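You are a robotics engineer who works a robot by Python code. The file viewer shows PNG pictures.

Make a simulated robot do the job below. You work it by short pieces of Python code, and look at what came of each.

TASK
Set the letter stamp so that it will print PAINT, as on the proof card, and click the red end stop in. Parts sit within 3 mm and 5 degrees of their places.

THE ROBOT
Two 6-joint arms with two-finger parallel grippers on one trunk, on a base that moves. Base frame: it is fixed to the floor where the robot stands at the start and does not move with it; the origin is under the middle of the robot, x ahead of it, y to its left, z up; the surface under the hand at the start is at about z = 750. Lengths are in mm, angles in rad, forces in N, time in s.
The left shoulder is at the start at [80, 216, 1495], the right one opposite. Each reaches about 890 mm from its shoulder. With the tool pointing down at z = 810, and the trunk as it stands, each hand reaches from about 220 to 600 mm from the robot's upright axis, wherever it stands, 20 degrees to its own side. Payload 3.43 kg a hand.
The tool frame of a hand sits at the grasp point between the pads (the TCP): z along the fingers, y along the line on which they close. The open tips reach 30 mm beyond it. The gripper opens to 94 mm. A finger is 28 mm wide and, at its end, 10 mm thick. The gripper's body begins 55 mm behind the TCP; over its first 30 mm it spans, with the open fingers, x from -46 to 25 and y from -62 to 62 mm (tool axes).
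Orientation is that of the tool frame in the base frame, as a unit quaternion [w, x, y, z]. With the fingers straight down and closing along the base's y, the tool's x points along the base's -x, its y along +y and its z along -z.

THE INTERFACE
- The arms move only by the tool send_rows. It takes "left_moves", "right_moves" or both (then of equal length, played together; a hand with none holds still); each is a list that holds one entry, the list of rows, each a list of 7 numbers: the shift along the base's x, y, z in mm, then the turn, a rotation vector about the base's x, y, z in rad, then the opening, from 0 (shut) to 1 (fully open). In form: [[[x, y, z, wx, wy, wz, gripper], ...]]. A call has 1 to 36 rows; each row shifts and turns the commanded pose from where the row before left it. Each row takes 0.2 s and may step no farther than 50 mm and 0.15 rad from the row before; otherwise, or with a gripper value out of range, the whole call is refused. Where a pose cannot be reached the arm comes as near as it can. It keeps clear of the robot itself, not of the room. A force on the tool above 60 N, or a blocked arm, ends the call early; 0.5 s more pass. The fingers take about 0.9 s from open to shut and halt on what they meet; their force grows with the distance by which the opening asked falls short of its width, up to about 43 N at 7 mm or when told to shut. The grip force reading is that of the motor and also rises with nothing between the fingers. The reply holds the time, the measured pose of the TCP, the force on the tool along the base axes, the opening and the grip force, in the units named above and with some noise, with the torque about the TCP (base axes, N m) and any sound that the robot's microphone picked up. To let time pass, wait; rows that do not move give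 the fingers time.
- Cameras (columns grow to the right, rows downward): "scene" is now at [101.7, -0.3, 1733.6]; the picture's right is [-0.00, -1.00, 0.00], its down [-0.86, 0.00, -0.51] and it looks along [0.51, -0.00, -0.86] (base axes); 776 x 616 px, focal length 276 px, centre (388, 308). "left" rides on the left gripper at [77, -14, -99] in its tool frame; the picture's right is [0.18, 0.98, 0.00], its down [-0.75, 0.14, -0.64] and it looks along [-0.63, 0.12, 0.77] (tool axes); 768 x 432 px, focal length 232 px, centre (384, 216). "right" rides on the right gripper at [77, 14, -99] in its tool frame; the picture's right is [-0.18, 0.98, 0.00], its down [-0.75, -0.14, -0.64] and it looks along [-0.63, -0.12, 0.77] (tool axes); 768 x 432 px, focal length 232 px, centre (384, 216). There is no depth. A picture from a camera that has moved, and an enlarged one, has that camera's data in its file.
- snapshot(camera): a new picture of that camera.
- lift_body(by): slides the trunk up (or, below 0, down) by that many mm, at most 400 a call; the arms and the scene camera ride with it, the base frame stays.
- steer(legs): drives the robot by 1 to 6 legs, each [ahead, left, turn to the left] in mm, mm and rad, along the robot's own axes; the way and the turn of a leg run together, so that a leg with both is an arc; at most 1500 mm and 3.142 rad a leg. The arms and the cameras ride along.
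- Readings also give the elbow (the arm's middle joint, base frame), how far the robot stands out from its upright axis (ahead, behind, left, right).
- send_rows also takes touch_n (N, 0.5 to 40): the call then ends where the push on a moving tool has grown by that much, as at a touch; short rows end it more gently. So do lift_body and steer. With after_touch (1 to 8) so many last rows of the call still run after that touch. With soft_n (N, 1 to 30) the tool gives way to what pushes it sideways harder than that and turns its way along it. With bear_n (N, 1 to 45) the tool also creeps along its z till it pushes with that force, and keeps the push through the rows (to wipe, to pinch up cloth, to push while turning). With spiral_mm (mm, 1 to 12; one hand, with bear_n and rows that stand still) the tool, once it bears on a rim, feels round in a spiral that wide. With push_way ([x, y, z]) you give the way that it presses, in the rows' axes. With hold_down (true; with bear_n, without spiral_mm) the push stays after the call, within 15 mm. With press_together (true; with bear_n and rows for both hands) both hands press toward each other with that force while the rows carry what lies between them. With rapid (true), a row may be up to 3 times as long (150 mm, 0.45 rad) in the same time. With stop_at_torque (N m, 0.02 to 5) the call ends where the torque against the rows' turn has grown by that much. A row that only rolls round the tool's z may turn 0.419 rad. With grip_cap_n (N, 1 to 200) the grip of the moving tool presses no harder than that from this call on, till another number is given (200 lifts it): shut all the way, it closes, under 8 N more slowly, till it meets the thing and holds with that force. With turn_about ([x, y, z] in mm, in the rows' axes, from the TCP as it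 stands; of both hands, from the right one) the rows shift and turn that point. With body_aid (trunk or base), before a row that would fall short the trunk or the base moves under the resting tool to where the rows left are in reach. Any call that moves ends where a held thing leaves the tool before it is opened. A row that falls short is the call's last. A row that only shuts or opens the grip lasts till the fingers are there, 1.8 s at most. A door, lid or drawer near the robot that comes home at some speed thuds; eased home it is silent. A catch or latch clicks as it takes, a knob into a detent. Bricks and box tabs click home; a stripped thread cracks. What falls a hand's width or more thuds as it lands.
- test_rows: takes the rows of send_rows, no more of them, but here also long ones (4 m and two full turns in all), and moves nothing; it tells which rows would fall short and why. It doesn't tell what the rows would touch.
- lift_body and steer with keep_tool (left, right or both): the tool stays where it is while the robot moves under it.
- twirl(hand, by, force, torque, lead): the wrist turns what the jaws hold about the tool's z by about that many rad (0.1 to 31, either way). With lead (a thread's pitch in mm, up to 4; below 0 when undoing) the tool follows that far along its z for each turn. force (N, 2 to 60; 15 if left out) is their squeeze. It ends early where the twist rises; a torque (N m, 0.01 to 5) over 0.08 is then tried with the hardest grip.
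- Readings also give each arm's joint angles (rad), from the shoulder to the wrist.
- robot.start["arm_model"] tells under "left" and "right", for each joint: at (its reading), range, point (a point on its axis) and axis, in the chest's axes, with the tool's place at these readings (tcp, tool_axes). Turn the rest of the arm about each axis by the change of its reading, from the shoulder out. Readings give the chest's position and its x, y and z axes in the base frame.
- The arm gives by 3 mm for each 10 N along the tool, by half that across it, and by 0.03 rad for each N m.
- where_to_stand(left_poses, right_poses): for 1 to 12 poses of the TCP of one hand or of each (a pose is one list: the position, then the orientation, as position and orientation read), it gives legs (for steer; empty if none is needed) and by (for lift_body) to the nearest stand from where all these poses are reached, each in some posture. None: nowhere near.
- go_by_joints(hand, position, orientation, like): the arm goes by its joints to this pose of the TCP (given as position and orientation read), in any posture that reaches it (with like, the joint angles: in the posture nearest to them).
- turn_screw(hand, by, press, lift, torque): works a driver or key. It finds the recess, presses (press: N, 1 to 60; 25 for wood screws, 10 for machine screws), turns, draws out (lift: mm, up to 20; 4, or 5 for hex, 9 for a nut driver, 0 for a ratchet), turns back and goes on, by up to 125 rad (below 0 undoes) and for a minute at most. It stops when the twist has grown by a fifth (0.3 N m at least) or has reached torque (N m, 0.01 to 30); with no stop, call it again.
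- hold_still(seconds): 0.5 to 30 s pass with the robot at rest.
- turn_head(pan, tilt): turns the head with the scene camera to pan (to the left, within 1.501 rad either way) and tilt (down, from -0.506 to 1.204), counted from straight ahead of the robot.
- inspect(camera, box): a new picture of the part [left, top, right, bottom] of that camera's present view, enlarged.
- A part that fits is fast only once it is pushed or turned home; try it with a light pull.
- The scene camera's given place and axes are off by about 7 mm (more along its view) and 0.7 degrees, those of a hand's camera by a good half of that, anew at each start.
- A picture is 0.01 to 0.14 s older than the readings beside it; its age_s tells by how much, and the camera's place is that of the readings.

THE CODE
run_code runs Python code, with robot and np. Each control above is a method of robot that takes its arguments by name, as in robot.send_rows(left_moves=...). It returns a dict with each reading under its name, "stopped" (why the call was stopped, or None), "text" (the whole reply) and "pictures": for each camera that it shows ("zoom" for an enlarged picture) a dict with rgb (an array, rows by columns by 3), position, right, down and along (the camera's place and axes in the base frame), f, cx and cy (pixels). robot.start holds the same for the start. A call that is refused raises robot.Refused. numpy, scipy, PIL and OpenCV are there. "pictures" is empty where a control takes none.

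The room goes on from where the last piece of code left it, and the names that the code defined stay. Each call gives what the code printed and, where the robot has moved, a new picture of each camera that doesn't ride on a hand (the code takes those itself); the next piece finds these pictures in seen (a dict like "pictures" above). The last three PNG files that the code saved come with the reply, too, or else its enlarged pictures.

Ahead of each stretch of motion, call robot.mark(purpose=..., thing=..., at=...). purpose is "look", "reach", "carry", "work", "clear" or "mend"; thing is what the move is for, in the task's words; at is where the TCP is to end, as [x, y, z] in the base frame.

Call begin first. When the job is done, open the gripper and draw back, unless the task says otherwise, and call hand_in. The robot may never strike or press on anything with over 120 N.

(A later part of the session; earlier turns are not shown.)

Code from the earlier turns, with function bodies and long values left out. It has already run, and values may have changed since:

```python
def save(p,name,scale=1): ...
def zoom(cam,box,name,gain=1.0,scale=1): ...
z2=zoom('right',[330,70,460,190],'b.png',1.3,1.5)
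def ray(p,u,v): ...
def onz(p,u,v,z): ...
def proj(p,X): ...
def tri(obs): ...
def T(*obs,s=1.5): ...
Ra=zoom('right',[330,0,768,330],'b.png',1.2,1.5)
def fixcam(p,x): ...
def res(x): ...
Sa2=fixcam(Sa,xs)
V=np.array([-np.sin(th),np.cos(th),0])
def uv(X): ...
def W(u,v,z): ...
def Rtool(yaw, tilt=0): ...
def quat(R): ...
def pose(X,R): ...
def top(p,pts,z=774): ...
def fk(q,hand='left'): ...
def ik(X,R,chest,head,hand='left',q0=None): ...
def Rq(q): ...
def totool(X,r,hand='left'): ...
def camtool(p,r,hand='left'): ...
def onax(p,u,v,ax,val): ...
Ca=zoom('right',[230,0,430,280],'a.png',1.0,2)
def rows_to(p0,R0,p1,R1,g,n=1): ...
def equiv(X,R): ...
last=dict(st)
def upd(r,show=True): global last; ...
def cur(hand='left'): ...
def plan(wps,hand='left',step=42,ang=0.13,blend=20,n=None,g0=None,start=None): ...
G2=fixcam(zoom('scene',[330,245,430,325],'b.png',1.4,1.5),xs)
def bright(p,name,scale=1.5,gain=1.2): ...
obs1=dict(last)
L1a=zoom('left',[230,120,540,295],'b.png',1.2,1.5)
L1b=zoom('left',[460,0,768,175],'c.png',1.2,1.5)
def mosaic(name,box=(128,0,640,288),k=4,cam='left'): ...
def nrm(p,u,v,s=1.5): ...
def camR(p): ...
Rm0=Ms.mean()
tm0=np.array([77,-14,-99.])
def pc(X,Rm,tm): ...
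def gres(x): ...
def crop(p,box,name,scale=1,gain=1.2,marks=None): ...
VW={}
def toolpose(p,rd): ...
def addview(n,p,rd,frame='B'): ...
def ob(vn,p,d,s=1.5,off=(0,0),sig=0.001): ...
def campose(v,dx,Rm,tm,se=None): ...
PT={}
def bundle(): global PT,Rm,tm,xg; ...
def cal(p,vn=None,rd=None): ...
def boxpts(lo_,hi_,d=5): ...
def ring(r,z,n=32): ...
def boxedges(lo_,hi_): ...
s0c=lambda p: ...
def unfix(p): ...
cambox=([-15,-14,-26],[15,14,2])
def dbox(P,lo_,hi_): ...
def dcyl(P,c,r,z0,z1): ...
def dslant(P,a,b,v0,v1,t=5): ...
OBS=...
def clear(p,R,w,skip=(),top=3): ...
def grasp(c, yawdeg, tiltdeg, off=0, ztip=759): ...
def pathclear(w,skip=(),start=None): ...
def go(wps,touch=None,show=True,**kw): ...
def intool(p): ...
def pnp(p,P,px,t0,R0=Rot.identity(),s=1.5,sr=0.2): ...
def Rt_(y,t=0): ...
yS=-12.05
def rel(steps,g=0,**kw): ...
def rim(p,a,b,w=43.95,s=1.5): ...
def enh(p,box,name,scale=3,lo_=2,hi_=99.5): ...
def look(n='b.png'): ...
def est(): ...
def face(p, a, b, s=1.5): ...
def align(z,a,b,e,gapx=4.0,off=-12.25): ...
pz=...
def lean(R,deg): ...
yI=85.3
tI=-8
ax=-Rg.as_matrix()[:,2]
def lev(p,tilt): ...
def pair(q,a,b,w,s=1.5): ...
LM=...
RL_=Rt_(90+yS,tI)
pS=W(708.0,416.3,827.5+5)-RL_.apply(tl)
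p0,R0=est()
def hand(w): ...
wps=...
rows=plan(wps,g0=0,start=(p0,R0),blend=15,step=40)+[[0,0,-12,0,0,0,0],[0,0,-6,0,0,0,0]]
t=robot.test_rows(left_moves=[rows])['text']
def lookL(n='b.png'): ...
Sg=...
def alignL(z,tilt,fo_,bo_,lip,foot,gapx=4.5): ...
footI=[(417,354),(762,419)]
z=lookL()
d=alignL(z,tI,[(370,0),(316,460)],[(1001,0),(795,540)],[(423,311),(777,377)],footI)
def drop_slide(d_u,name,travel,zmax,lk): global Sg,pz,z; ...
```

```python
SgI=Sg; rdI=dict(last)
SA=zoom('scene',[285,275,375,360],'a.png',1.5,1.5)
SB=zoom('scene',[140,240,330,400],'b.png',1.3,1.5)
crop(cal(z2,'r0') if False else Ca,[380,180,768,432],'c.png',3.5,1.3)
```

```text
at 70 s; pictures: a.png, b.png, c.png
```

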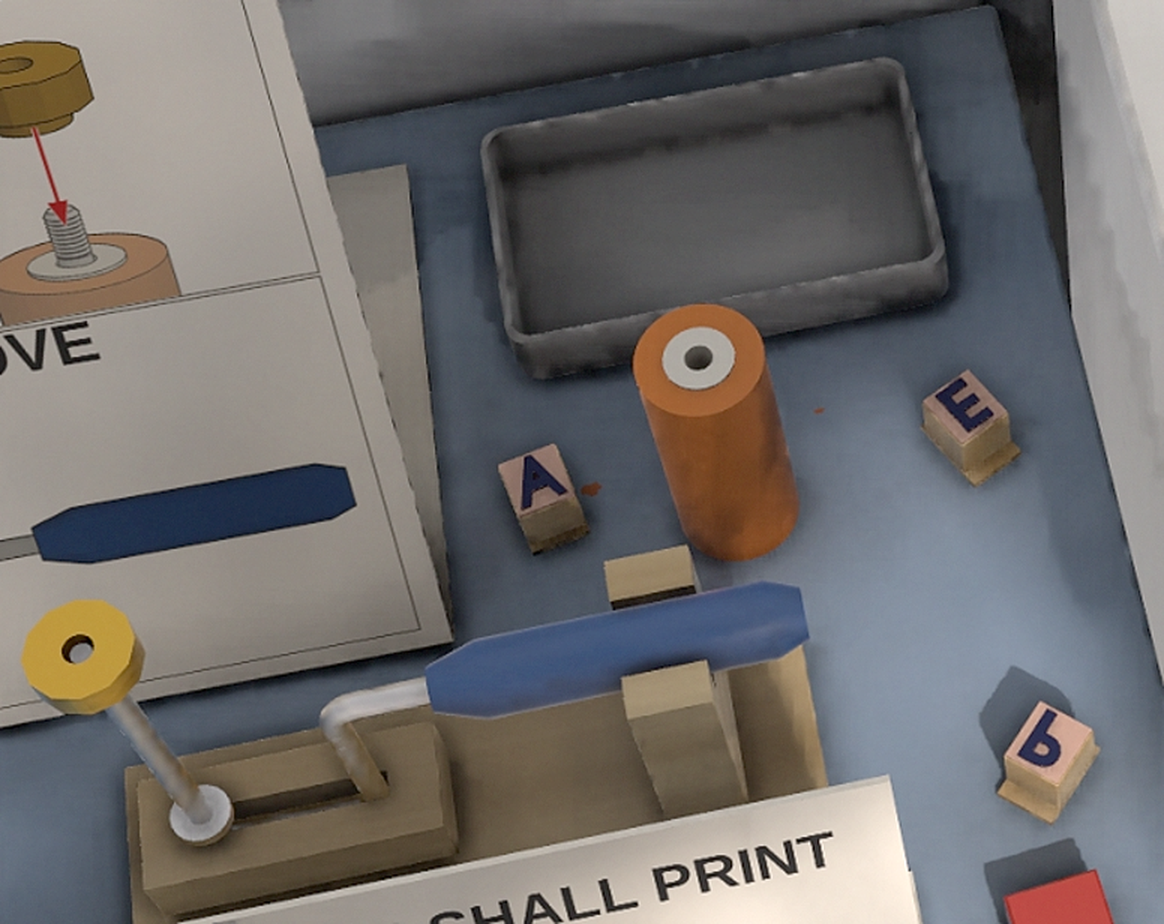

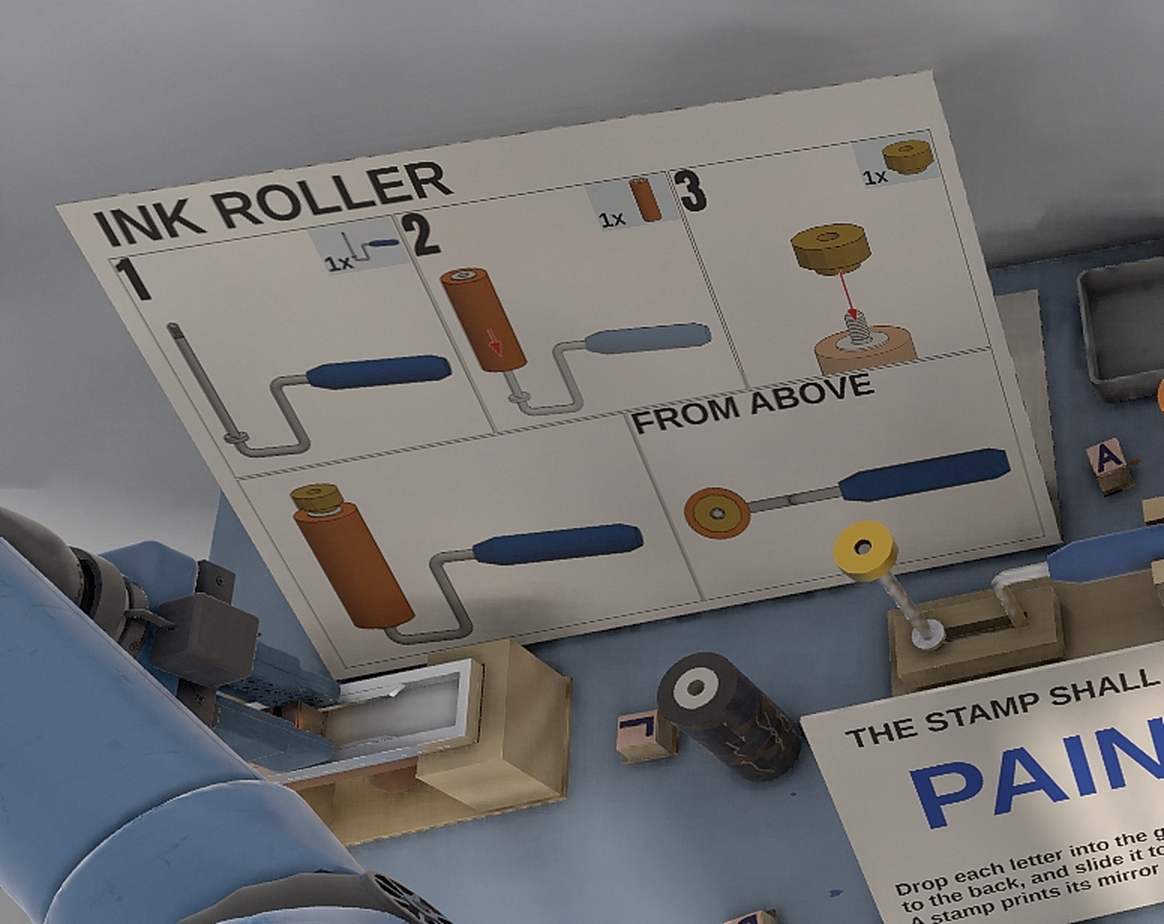

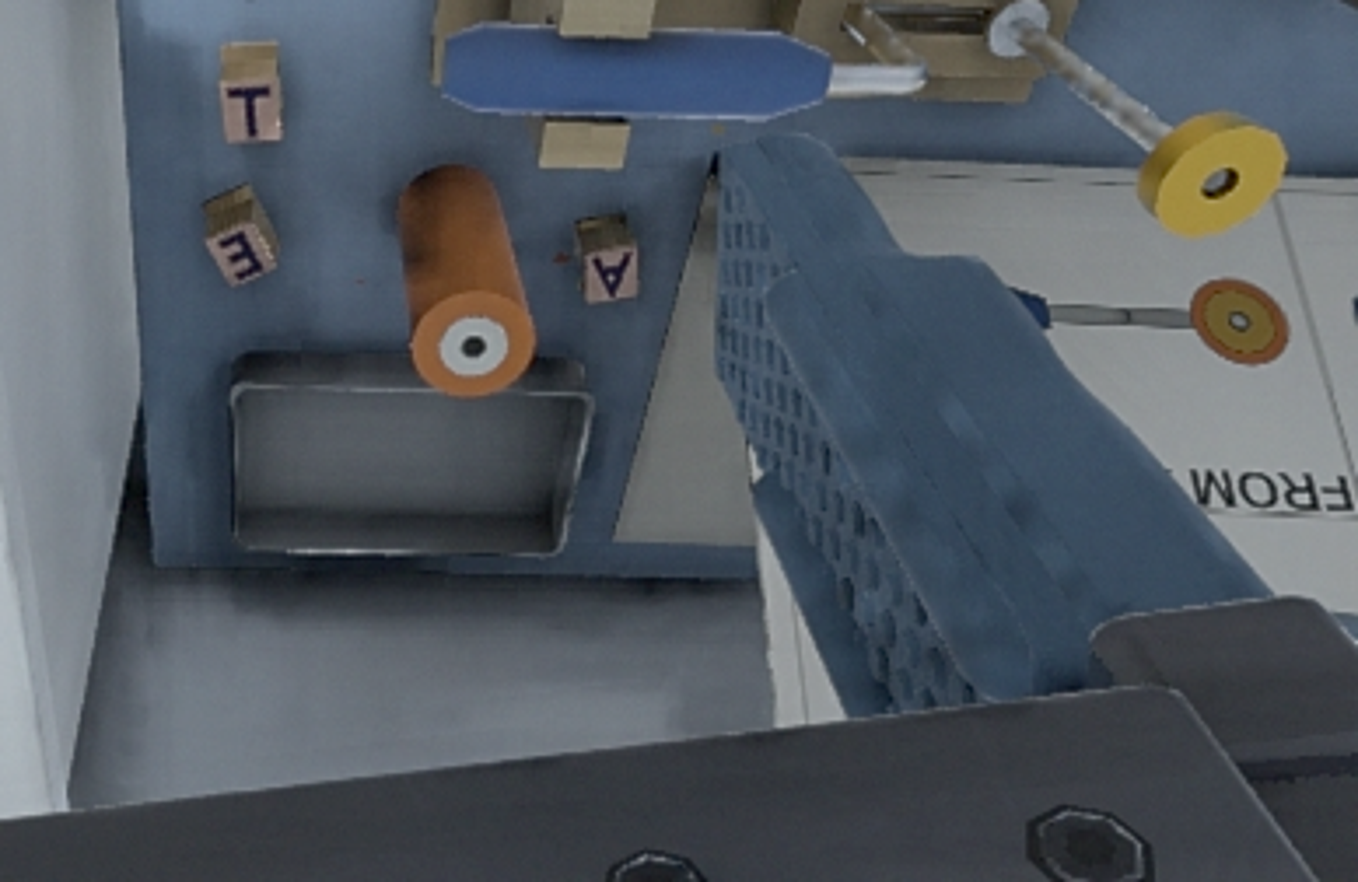

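```python
VW['s1']=dict(kind='C',t=np.array(SA['position']),R=camR(SA),frame='B')
ob('s1',SA,dict(A0=(499,464),A1=(554,444),A2=(574,494),A3=(520,515),ORG=(698,358),NUT=(79,649),PBR=(454,642),CARD=(889,776),P0=(1060,787),P1=(1005,756),P2=(1039,701),P3=(1094,730),PBASE=(407,165),TRAY=(513,340),TRAYR=(944,252),PLINE=(320,275)),sig=0.0008)
ob('s1',SB,dict(PTR=(931,71),PTL=(56,205),BLK=(695,688)),sig=0.0015)
ob('s1',SgI,dict(BR=(738,249),FR=(727,399),iBR=(716,274),iFR=(708,380),cBR=(813,210),cFR=(799,446)),1.3,sig=0.0008)
ob('r0',Ca,dict(NUT=(1219,181),PBASE=(614,541),TRAY=(592,396),TRAYR=(234,388)),3.5,(380,180),sig=0.002)
ob('r0',Ra,dict(PTL=(1083,608),BLK=(847,227)),sig=0.003)
ob('s0',unfix(Sa2),dict(NUT=(586,432),PTL=(204,44),PTR=(752,134),BLK=(443,487),TRAY=(754,407),TRAYR=(929,436)),sig=0.0015)
ob('s0',G2,dict(PBASE=(925,115),PLINE=(861,139)),sig=0.001)
ob('v1',L1b,dict(BLK=(392,511)),sig=0.002);ob('v1',L1a,dict(NUT=(1059,440)),sig=0.002)
bundle()
for k in('A0','A1','A2','A3','ORG','NUT','PTR','PTL','PLINE','PBASE','TRAY','TRAYR','CARD','BLK','P0','P1','P2','P3','X0','X1','X2','X3'): print(k,uv(PT[k]))
s1=cal(SA,'s1');print('PBR',uv(onz(s1,454/1.5,642/1.5,749)))
Gt1=camtool(cal(SgI,'s1'),rdI);Gt0=camtool(s0c(unfix(G2)),obs1)
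for a in [(240,304),(315,281),(326,163),(211,122),(113,251),(132,143)]: print(a,onax(Gt1,a[0]/1.3,a[1]/1.3,0,-46),onax(Gt1,a[0]/1.3,a[1]/1.3,0,-24))
L=boxedges([-25,-47,-110],[25,47,-54])+boxedges([-46,-16,-94],[-24,16,-60])
crop(SgI,[0,0,400,400],'a.png',2.5,1.4,[proj(Gt1,l) for l in L]);crop(G2,[200,200,500,600],'b.png',2.5,1.4,[proj(Gt0,l) for l in L])
```

```text
mount [0.05 0.02 0.18] [-3.65 -2.08  3.44] sd [0.06 0.1  0.09] [0.37 0.18 0.58] se [-1.85  0.09] 0.07 rms 0.67
   v0 [ 1.45  0.57 -1.91] [-0.26  0.15 -0.08]
   v1 [-0.17 -1.19  1.38] [ 0.15 -0.15  0.22]
   hiT [-0.05  0.24 -0.62] [-0.01  0.24  0.36]
   loT [0.02 0.19 0.76] [-0.09 -0.02  0.41]
   r0 [-2.59  0.21  0.58] [ 3.78  0.14 -3.93]
   s0 [-10.14   2.17  -1.27] [ 0.64  0.09 -4.44]
   preT [1.06 0.52 0.42] [-0.11 -0.08 -0.54]
   gapT [-0.55  0.32  0.65] [ 0.26 -0.13 -0.19]
   s1 [-9.39  5.11 -0.42] [ 0.38 -0.49 -7.6 ]
A0 [817.54  67.62 770.9 ]
A1 [821.    48.22 770.88]
A2 [799.74  44.21 770.89]
A3 [796.51  63.47 770.9 ]
ORG [795.77  -6.14 847.51]
NUT [708.03 167.22 904.03]
PTR [ 915.86   89.39 1013.99]
PTL [ 924.19  510.65 1012.59]
PLINE [834.57  99.68 873.55]
PBASE [958.04  88.22 751.19]
TRAY [862.81  57.3  772.65]
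TRAYR [865.86 -90.82 769.87]
CARD [624.71 -38.9  898.81]
BLK [676.39 271.57 848.02]
P0 [664.74 -88.67 770.73]
P1 [677.83 -74.5  770.74]
P2 [693.1  -89.18 770.89]
P3 [ 680.15 -103.3   770.82]
X0 [606.4  -67.72 766.06]
X1 [608.7  -97.34 766.14]
X2 [636.27 -95.11 766.21]
X3 [633.87 -65.57 766.22]
PBR [767.34  92.18 749.  ]
(240, 304) [-46.   -26.81 -78.19] [-24.   -12.73 -55.17]
(315, 281) [-46.   -14.23 -58.5 ] [-24.     0.32 -34.75]
(326, 163) [-46.    16.34 -60.57] [-24.    32.03 -36.89]
(211, 122) [-46.    13.96 -94.17] [-24.    29.57 -71.75]
(113, 251) [ -46.    -25.74 -113.06] [-24.   -11.62 -91.34]
(132, 143) [ -46.      0.88 -113.41] [-24.    16.   -91.71]
at 70 s; pictures: a.png, b.png
```

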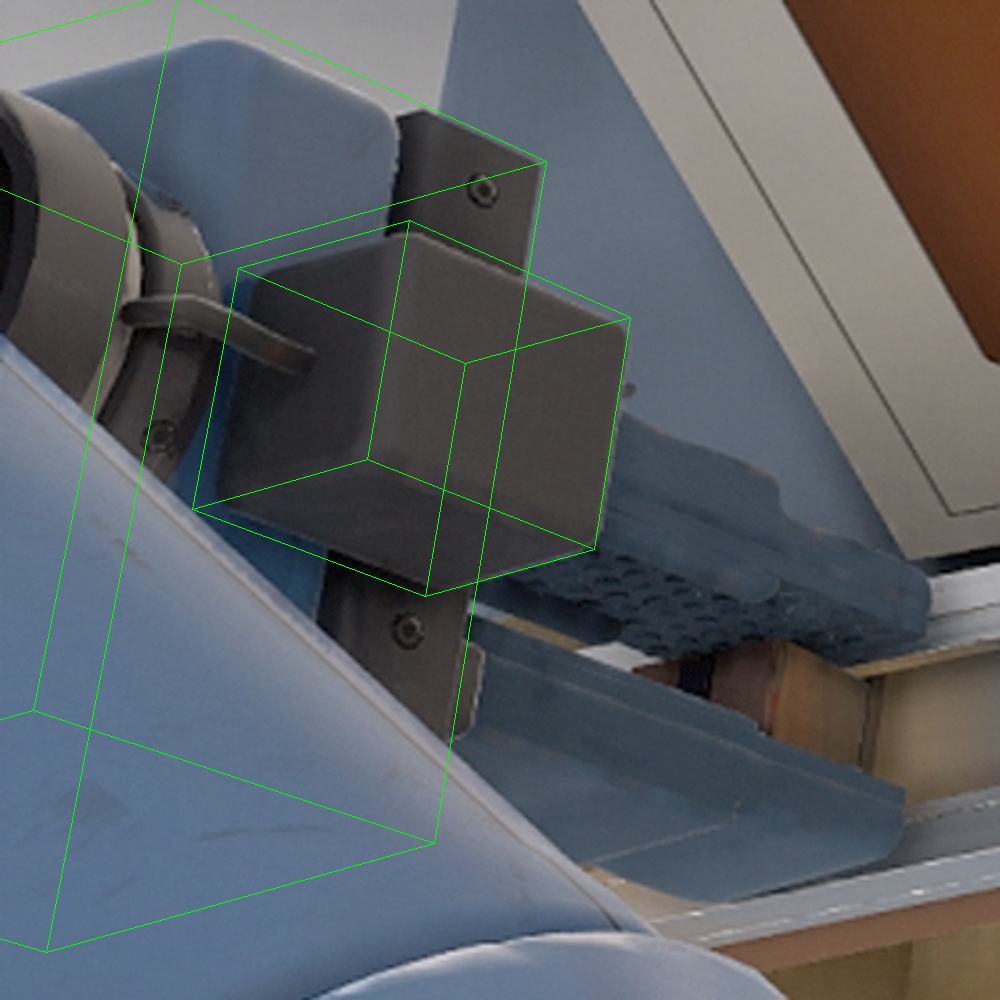

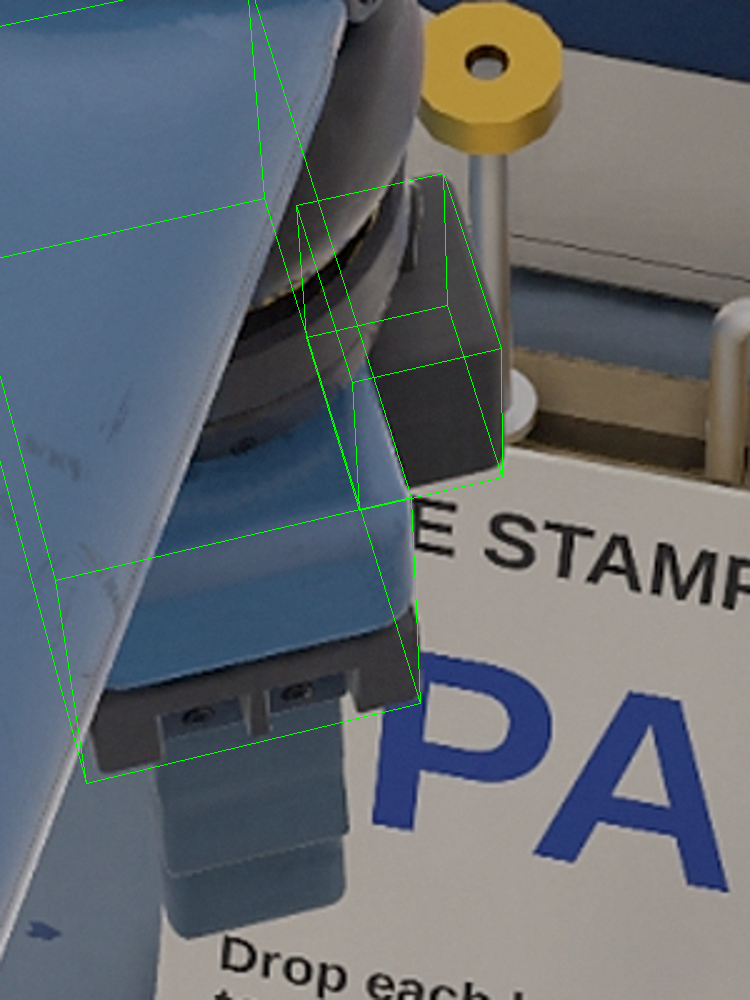

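```python
del OBS['I']; OBS['set']=lambda P:dbox(P,[697,470,800],[720,533,845])
OBS['tray']=lambda P:dbox(P,[860,-95,746],[950,61,774])
def dposter(P):
    Q=P.copy();Q[:,0]-=(P[:,1]-90)*0.0197;Q[:,1]+=(P[:,0]-767)*0.0197
    return dslant(Q,(766,746),(916,1014),92,514)
OBS['poster']=dposter
def hand0(w):
    return {'fing':np.vstack([boxpts([-14.5,w/2,5],[14.5,w/2+10,30]),boxpts([-14.5,-w/2-10,5],[14.5,-w/2,30]),boxpts([-15,w/2,-55],[15,w/2+17,5]),boxpts([-15,-w/2-17,-55],[15,-w/2,5])]),
       'body':boxpts([-25,-46.5,-108],[25,46.5,-54.5]),'back':boxpts([-46,-16,-94],[-24,16,-60]),
       'wrist':np.vstack([ring(35 if z>-135 else 39,z) for z in range(-175,-105,5)]+[ring(np.sqrt(42**2-k*k),-205+k) for k in range(-40,41,5)]),
       'cam':np.vstack([Rm0.apply(boxpts(*cambox))+tm0,boxpts([25,-24,-128],[80,4,-106])])}
HELD=None
def hand(w):
    h=hand0(w)
    if HELD is not None: h['held']=HELD
    return h
Ac=(808.7,55.9);res_=[]
for y in (88.3,85.3,268.3):
    for t in (-6,-4,-2,0,2,4,6):
        for off in (-8,-5,-2,1,4):
            c=clear(*grasp(Ac,y,t,off,762),34,('A','table'));res_.append((c[0][0],y,t,off,c))
for r_ in sorted(res_,reverse=True)[:14]: print(r_)
print([r_ for r_ in sorted(res_,reverse=True) if r_[1]>200][:2])
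```

```text
(7.4, 268.3, -6, -5, [(7.4, 'back', 'poster'), (9.3, 'body', 'poster'), (9.5, 'body', 'orange')])
(7.0, 268.3, -4, -2, [(7.0, 'back', 'poster'), (8.1, 'body', 'poster'), (9.7, 'body', 'orange')])
(6.7, 268.3, -2, 4, [(6.7, 'back', 'poster'), (6.8, 'body', 'orange'), (9.8, 'body', 'poster')])
(6.7, 268.3, -4, 1, [(6.7, 'body', 'orange'), (7.3, 'back', 'poster'), (11.1, 'body', 'poster')])
(6.5, 268.3, -6, -2, [(6.5, 'body', 'orange'), (7.8, 'back', 'poster'), (12.3, 'body', 'poster')])
(6.4, 268.3, -2, 1, [(6.4, 'back', 'poster'), (6.8, 'body', 'poster'), (9.7, 'body', 'orange')])
(6.4, 268.3, -6, -8, [(6.4, 'body', 'poster'), (7.6, 'back', 'poster'), (12.4, 'body', 'orange')])
(5.4, 268.3, 0, 4, [(5.4, 'body', 'poster'), (5.9, 'back', 'poster'), (9.7, 'body', 'orange')])
(5.2, 85.3, -2, -8, [(5.2, 'back', 'orange'), (6.9, 'body', 'poster'), (9.7, 'body', 'orange')])
(5.1, 268.3, -4, -5, [(5.1, 'body', 'poster'), (7.2, 'back', 'poster'), (12.6, 'body', 'orange')])
(4.7, 88.3, -2, -8, [(4.7, 'body', 'poster'), (5.2, 'back', 'orange'), (8.6, 'body', 'orange')])
(4.0, 88.3, 0, -5, [(4.0, 'back', 'orange'), (6.4, 'body', 'poster'), (8.7, 'body', 'orange')])
(4.0, 88.3, 0, -8, [(4.0, 'back', 'orange'), (5.7, 'body', 'orange'), (9.4, 'body', 'poster')])
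(4.0, 85.3, 0, -2, [(4.0, 'back', 'orange'), (5.7, 'body', 'poster'), (12.8, 'body', 'orange')])
[(7.4, 268.3, -6, -5, [(7.4, 'back', 'poster'), (9.3, 'body', 'poster'), (9.5, 'body', 'orange')]), (7.0, 268.3, -4, -2, [(7.0, 'back', 'poster'), (8.1, 'body', 'poster'), (9.7, 'body', 'orange')])]
at 70 s; pictures: none, as the robot has not moved
```

```python
yA=87.5
pg,Rg=grasp(Ac,yA,0,-6,762);print(clear(pg,Rg,34,('A','table')))
p0,R0=est()
robot.mark(purpose='clear',thing='letter I',at=[float(a) for a in p0+[0,0,35]])
upd(robot.send_rows(left_moves=[[[0,0,0,0,0,0,0.39]]]))
p0,R0=est()
wps=[(p0+[0,0,35],R0,0.39),(W(735,350,948),lean(Rt_(80,-4),2),0.39),(W(775,170,952),lean(Rt_(84,0),2),0.39),(W(800,50,935),Rg,0.39),(pg+[0,0,30],Rg,0.39)]
rows=plan(wps,g0=0.39,start=(p0,R0),blend=18,step=40)
print(len(rows),pathclear(37,('A','table'),(p0,R0)));t=robot.test_rows(left_moves=[rows])['text'];print(t)
if 'short' not in t:
    robot.mark(purpose='reach',thing='letter A',at=[float(a) for a in pg])
    upd(robot.send_rows(left_moves=[rows]));print(uv(pg))
    m=mosaic('preA',(0,0,768,324),4); bright(m,'a.png',0.5,1.3)
    z=zoom('left',[325,110,453,182],'b.png',1.4,1.5);z['rd']=dict(last);print(uv(toolpose(z,last)[0]))
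    Sg=zoom('scene',[285,265,375,350],'c.png',1.4,1.3)
```

```text
[(4.0, 'back', 'orange'), (8.0, 'body', 'orange'), (8.0, 'body', 'poster')]
stop None | L [707.04 476.3  863.9 ] yaw 78.0 z [-0.004, -0.151, -0.989] F [-0.73  0.56  0.1 ] g 37.1 0.1 chest [198.5, -61.9, 1414.9] t 72.1
   ['left_mean force: [-0.1, -0.41, 0.55]', 'right_mean force: [0.17, -0.05, -0.01]', "left joints allow a turn about the tool's z of: [0.698, -5.236]"]
17 [(5.5, 'fing', 'set'), (8.0, 'body', 'poster'), (19.2, 'fing', 'orange'), (20.4, 'fing', 'poster')]
every row is in reach
stop None | L [810.13  52.79 821.5 ] yaw 87.6 z [0.001, 0.009, -1.0] F [0.13 0.34 0.2 ] g 37.1 0.1 chest [198.6, -62.1, 1414.9] t 76.0
   ["left joints allow a turn about the tool's z of: [1.745, -4.014]"]
[809.7   49.98 792.  ]
[809.66  52.71 821.69]
at 76 s; pictures: scene, a.png, b.png, c.png
```

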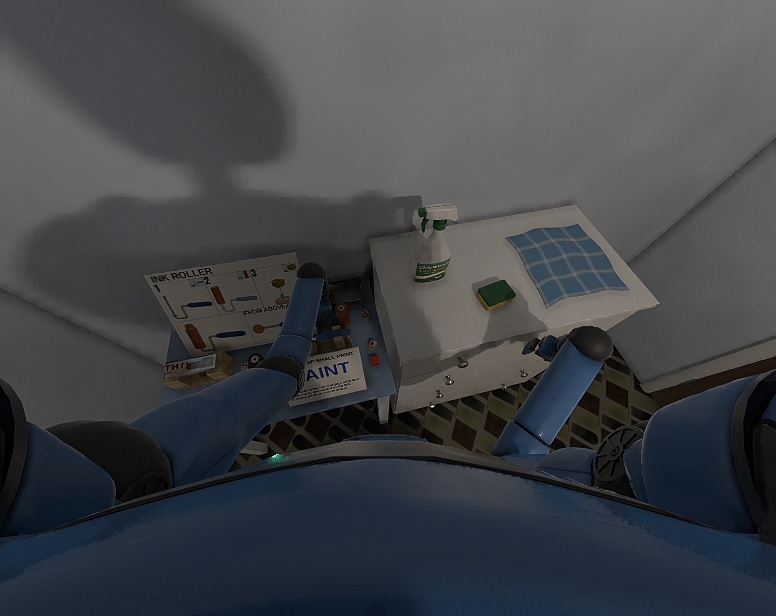

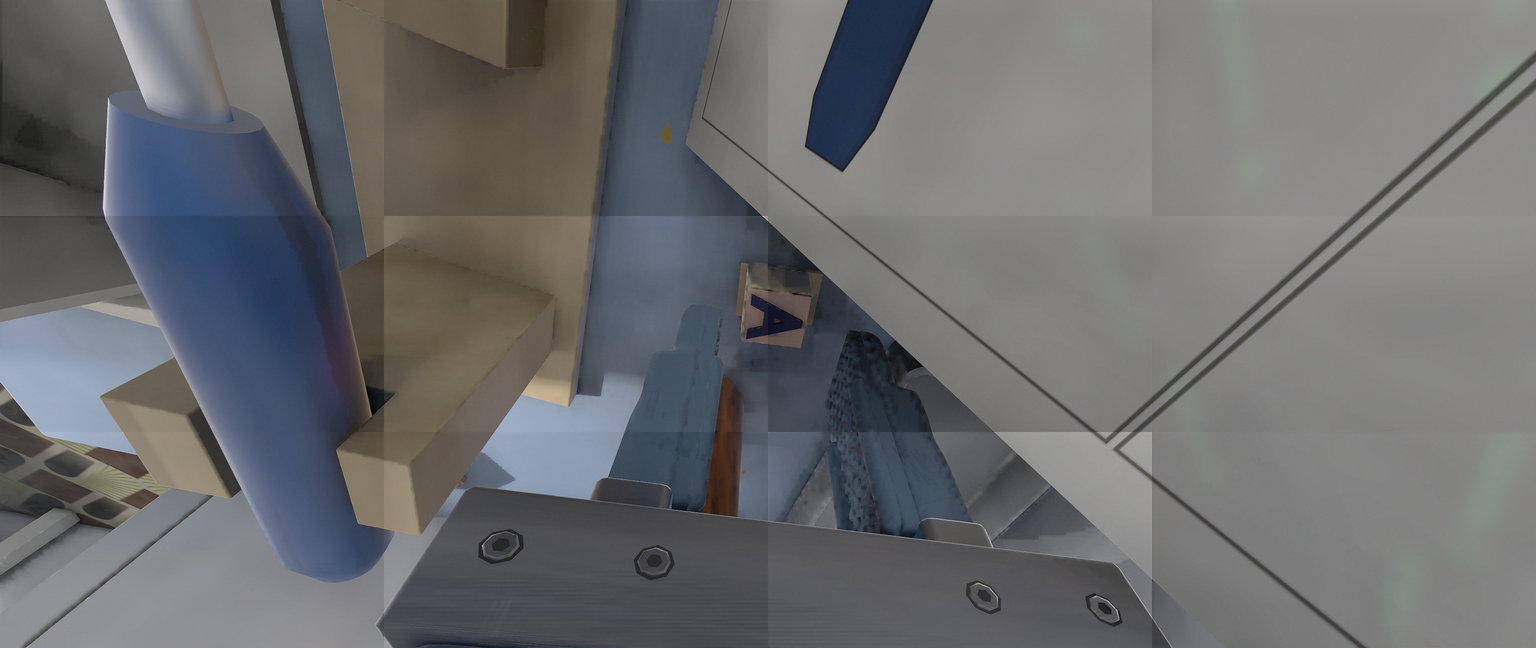

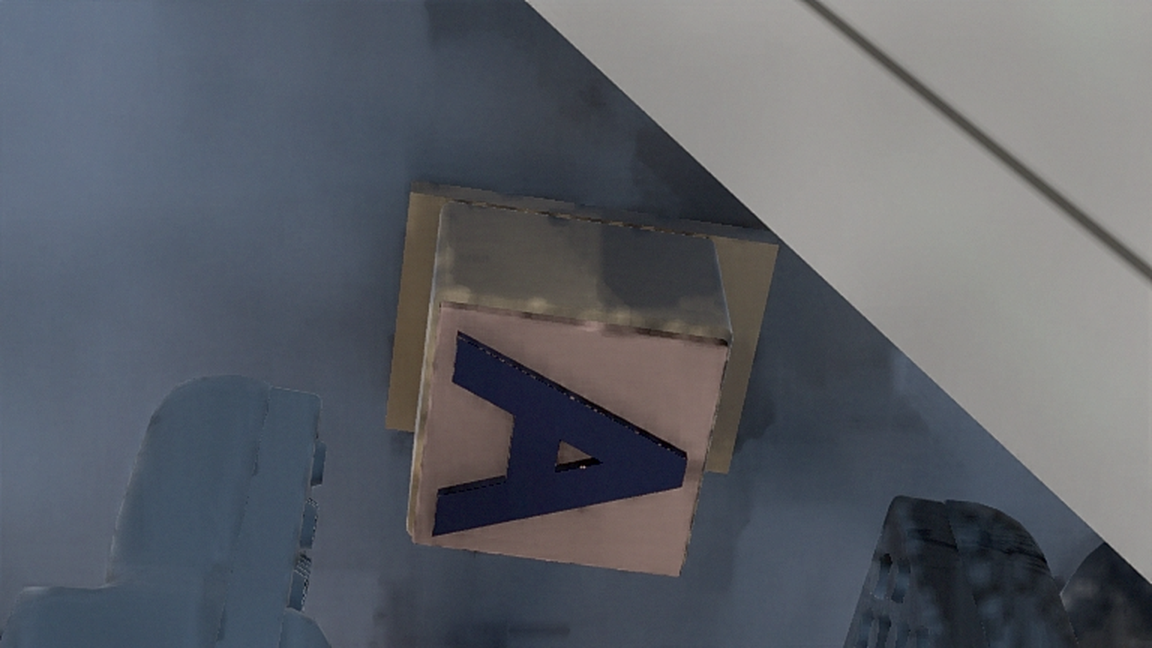

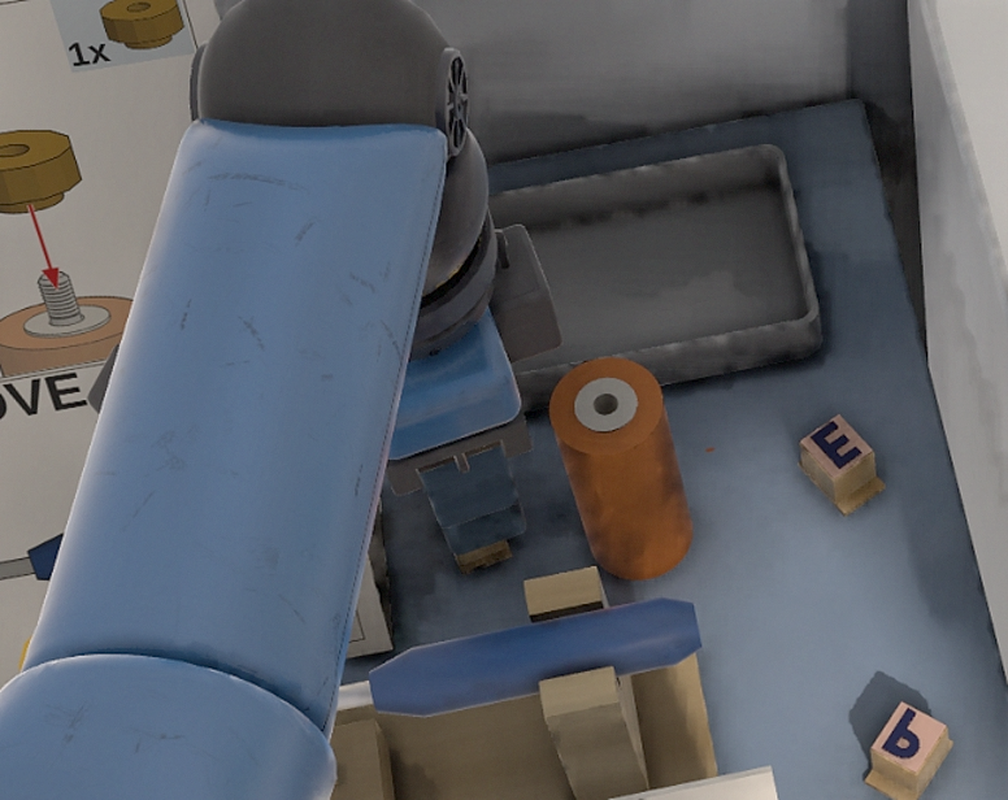

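```python
LM2=np.array([[10,-13.8,-3],[10,16.2,-3],[-10,16.2,-3],[-10,-13.8,-3],[9.55,-10.4,-24.2],[9.55,10.4,-24.2],[-9.55,10.4,-24.2],[-9.55,-10.4,-24.2]])
Rl,tl=pnp(z,LM2,[(410,192),(779,246),(727,474),(386,428),(442,308),(727,348),(679,576),(417,543)],[3,0,74])
p0,R0=est();Aw=p0+R0.apply(tl);print(uv(Aw))
mc=cal(m);print('sheet corner',uv(onz(mc,687*2,146*2,749)),'line',proj(mc,PT['PLINE'])/2)
pg,Rg=grasp(uv(Aw)-[0.8,0,0],yA,0,-5.6,Aw[2]+14.8);print(uv(pg),clear(pg,Rg,37,('A','table')))
rows=plan([(pg+[0,0,18],Rg,0.39),(pg,Rg,0.39)],g0=0.39,start=(p0,R0),step=5,blend=3)
r=upd(robot.send_rows(left_moves=[rows],touch_n=2.5))
if not r['stopped']:
    upd(robot.send_rows(left_moves=[[[0,0,0,0,0,0,0.0]]],grip_cap_n=25))
Ag=look();Sg=zoom('scene',[285,275,375,360],'c.png',1.4,1.3)
```

```text
rot deg [ 0.01 -1.23 -2.27] t [ 2.54 -0.54 73.95] sd [0.21 0.21 0.16] [0.19 0.08 0.39] rms 0.8
[808.79  55.82 747.77]
sheet corner [766.19  91.18 749.  ] line [1101.16  444.39]
[808.92  50.3  792.57] [(4.6, 'back', 'orange'), (7.7, 'body', 'poster'), (8.4, 'body', 'orange')]
stop None | L [809.49  49.07 792.4 ] yaw 87.6 z [-0.002, 0.001, -1.0] F [ 0.78  0.68 -0.2 ] g 37.1 0.1 chest [198.6, -62.1, 1414.9] t 77.8
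   ["left joints allow a turn about the tool's z of: [1.745, -4.014]"]
stop None | L [809.51  49.49 790.9 ] yaw 87.6 z [-0.002, 0.001, -1.0] F [0.45 0.3  0.3 ] g 21.0 24.4 chest [198.4, -62.0, 1414.9] t 79.0
   ['left_mean force: [0.13, -0.04, 0.48]', 'right_mean force: [0.16, -0.42, -0.08]', "left joints allow a turn about the tool's z of: [1.745, -4.014]"]
pose [808.96  49.91 791.67]
at 79 s; pictures: scene, b.png, c.png
```

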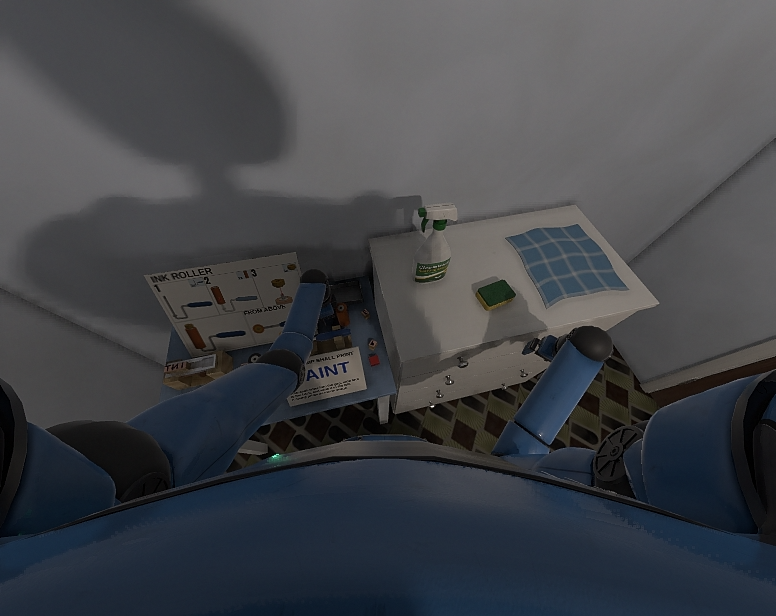

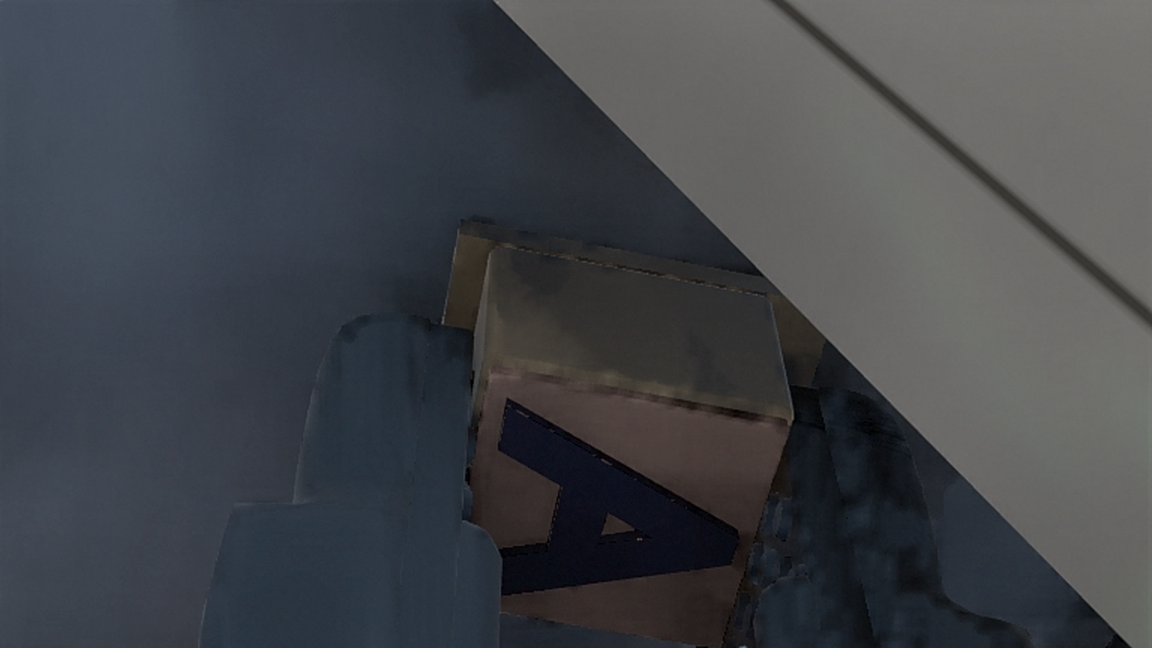

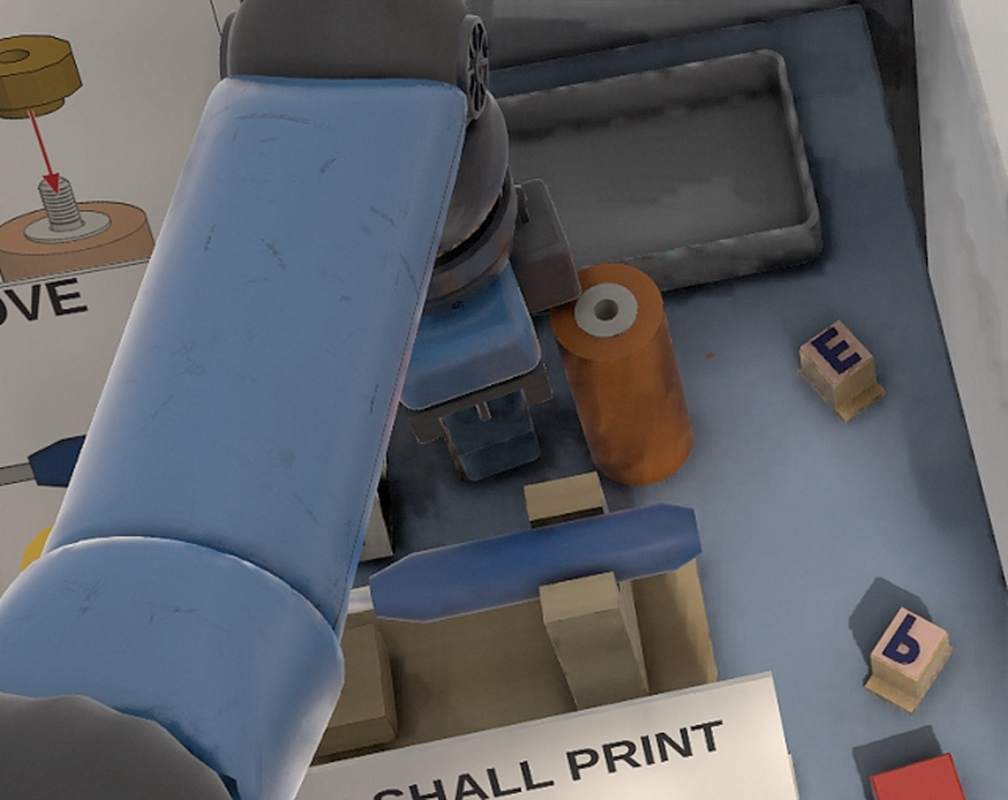

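```python
Rl,tl=pnp(Ag,LM[[0,2,3,4,5,6]],[(461,220),(492,246),(768,296),(490,375),(786,427),(720,646)],[6,0,44])
RL_=Rt_(90+yS,0)
pS=W(708.6,415.8,827.5+5.5)-RL_.apply(tl);print(uv(pS))
p0,R0=est();HELD=Rl.apply(boxpts([-10,-14,-24],[10,16,0]))+tl
wps=[(p0+[0,0,95],R0,0),(W(785,85,935),Rt_(86),0),(W(775,190,940),Rt_(83),0),(W(725,340,925),RL_,0),(pS+[0,0,18]+W(0,1,0),RL_,0)]
rows=plan(wps,g0=0,start=(p0,R0),blend=18,step=40)+[[0,0,-12,0,0,0,0],[0,0,-6,0,0,0,0]]
pcl=pathclear(22,('A','table'),(p0,R0));print(len(rows),pcl);t=robot.test_rows(left_moves=[rows])['text'];print(t)
if 'short' not in t and pcl[0][0]>5:
    robot.mark(purpose='carry',thing='letter A',at=[float(a) for a in pS-[0,0,14]])
    upd(robot.send_rows(left_moves=[rows]))
    z=lookL();enh(z,[180,60,600,360],'a.png',2.8)
```

```text
rot deg [-0.36 -0.2   0.09] t [ 4.72  1.   45.55] sd [0.23 0.25 0.22] [0.17 0.09 0.37] rms 0.76
[707.6  411.08 878.55]
16 [(8.1, 'body', 'poster'), (16.0, 'held', 'poster'), (20.1, 'fing', 'poster'), (24.9, 'held', 'stamp')]
every row is in reach
stop None | L [707.1  411.38 877.6 ] yaw 78.1 z [0.003, -0.005, -1.0] F [0.38 1.1  0.1 ] g 20.9 24.0 chest [198.6, -61.8, 1414.9] t 82.7
   ["left joints allow a turn about the tool's z of: [0.873, -5.061]"]
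pose [707.06 412.13 878.21]
at 83 s; pictures: scene, b.png, a.png
```

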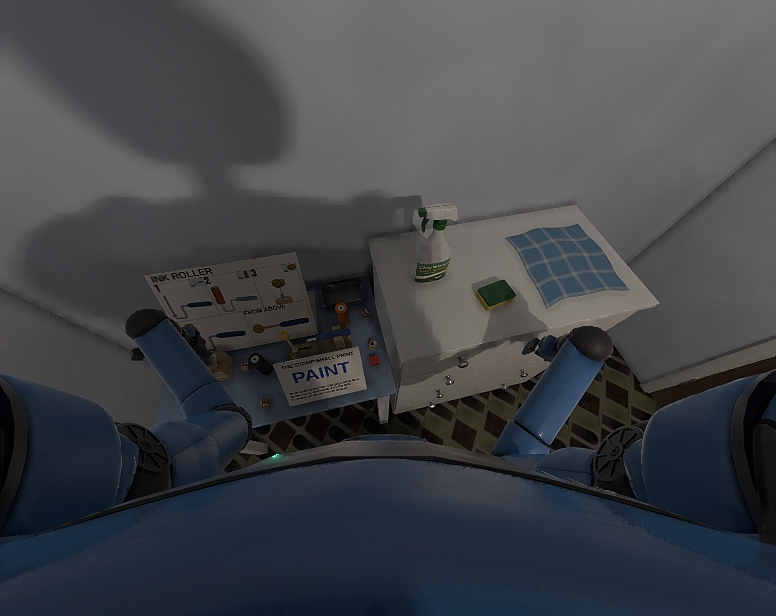

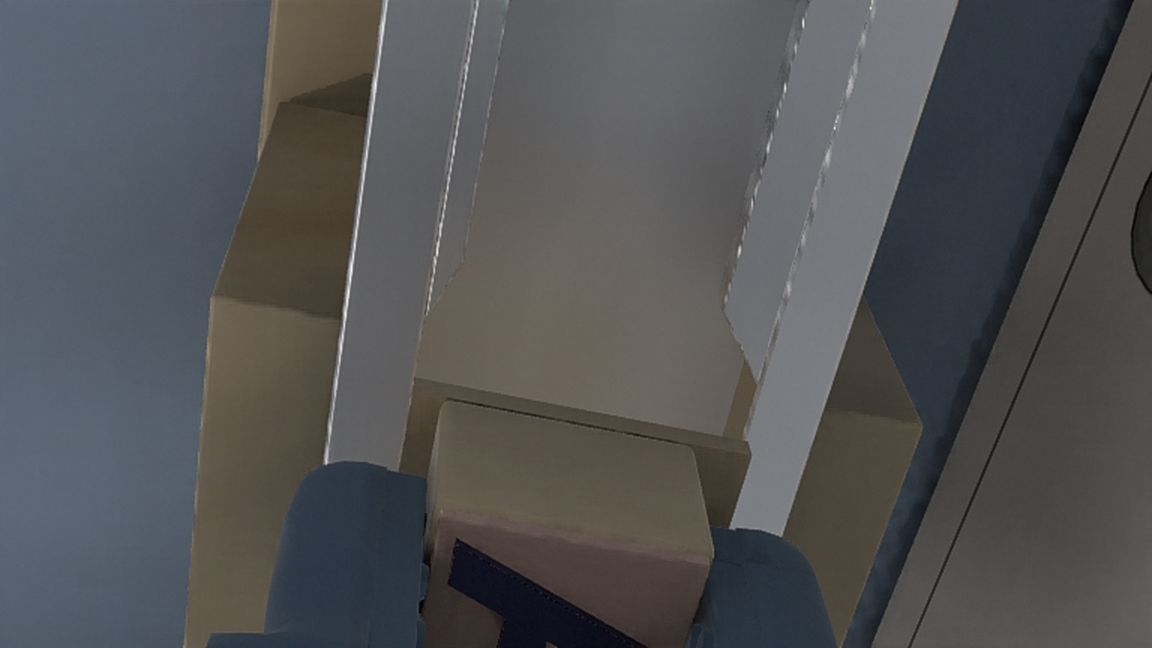

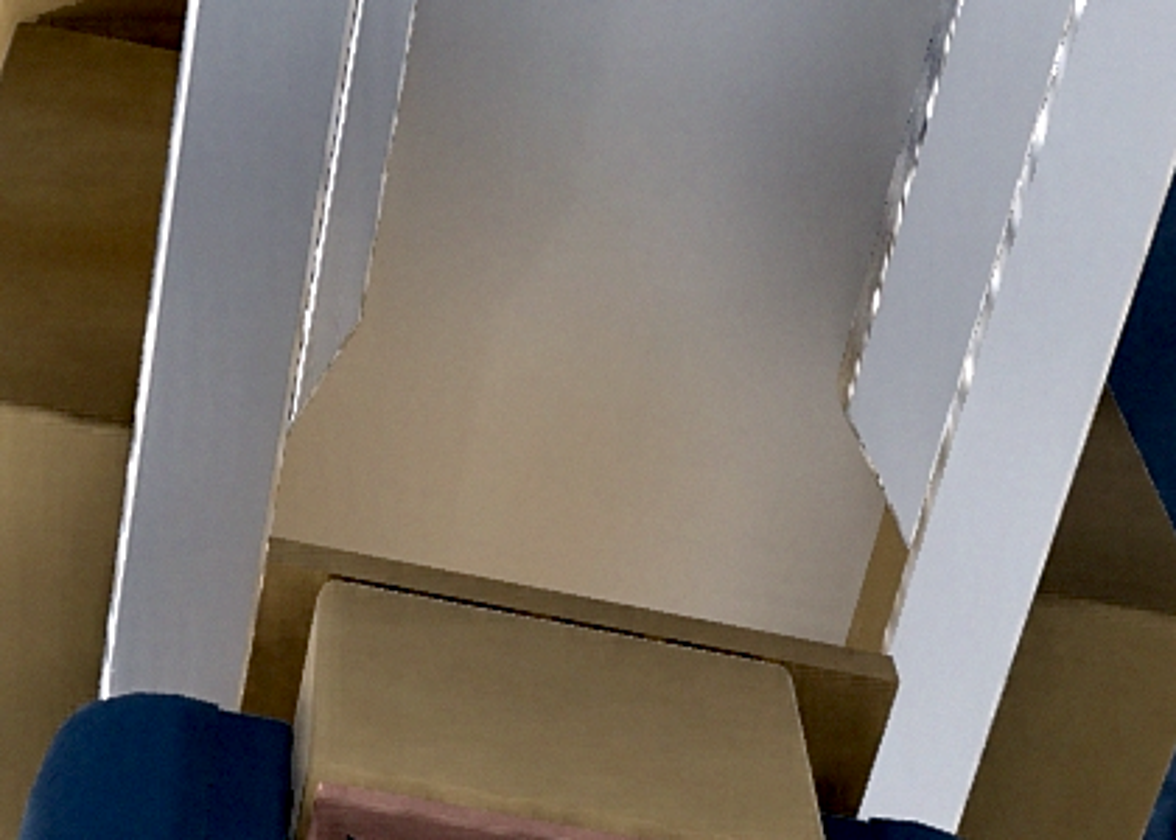

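```python
footA=[(415.5,377),(748,441)]
d=alignL(z,0,[(382,0),(324,460)],[(958,0),(782,535)],[(424,319),(757,383)],footA)
def drop_slide(d_u,name,travel,zmax,lk,h=0,d_v=0):
    global z,pz,Sg
    rel([(d_u,d_v,-1.0)]+[(0,0,-2)]*(7+int(np.ceil(h/2))),touch_n=4)
    z=lk('a.png'); pz=uv(toolpose(z,last)[0])
    if pz[2]<zmax:
        robot.mark(purpose='work',thing='letter '+name,at=[float(a) for a in W(pz[0],pz[1]+travel,pz[2])])
        n=int((travel-4-2)//5)
        rel([(0,1.5,-0.7),(0,2.5,0)]+[(0.04,5,0)]*n+[(0,2,0)]*int(np.ceil((travel+7-4-5*n)/2)),touch_n=8)
        z=zoom('left',[270,40,530,240],'b.png',1.0,1.5);print('slid',uv(toolpose(z,last)[0])-pz); Sg=zoom('scene',[150,335,240,400],'c.png',1.1,1.3)
if abs(d[1])<0.6: drop_slide(d[1]*0.8,'A',44.5,868,lookL,d[2],d[0]*0.8)
```

```text
foot [ 15.14 -12.65  45.19] [14.72 17.35 45.19] lips [ 18.67 -12.6   49.49] [18.38 17.65 49.49] yaw 0.15 shift [-0.9 -0.1  4.3]
stop stopped in row 10 (left hand): the force on the tool changed by as much as was asked; the commanded pose now lies on the row's line, as far along as the tool got | L [709.24 411.43 863.2 ] yaw 78.1 z [0.001, -0.006, -1.0] F [0.8  0.07 1.3 ] g 20.9 23.8 chest [198.4, -62.0, 1414.9] t 85.3
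   ["left joints allow a turn about the tool's z of: [0.873, -5.061]"]
pose [708.73 411.31 863.24]
stop stopped in row 15 (left hand): the force on the tool changed by as much as was asked; the commanded pose now lies on the row's line, as far along as the tool got | L [708.71 455.08 863.6 ] yaw 78.1 z [0.004, -0.014, -1.0] F [ 0.14 -3.04  2.6 ] g 20.9 23.6 chest [198.6, -62.5, 1414.5] t 88.7
   ["left joints allow a turn about the tool's z of: [0.698, -5.236]"]
slid [-0.6  43.6   0.65]
at 89 s; pictures: scene, a.png, b.png, c.png
```

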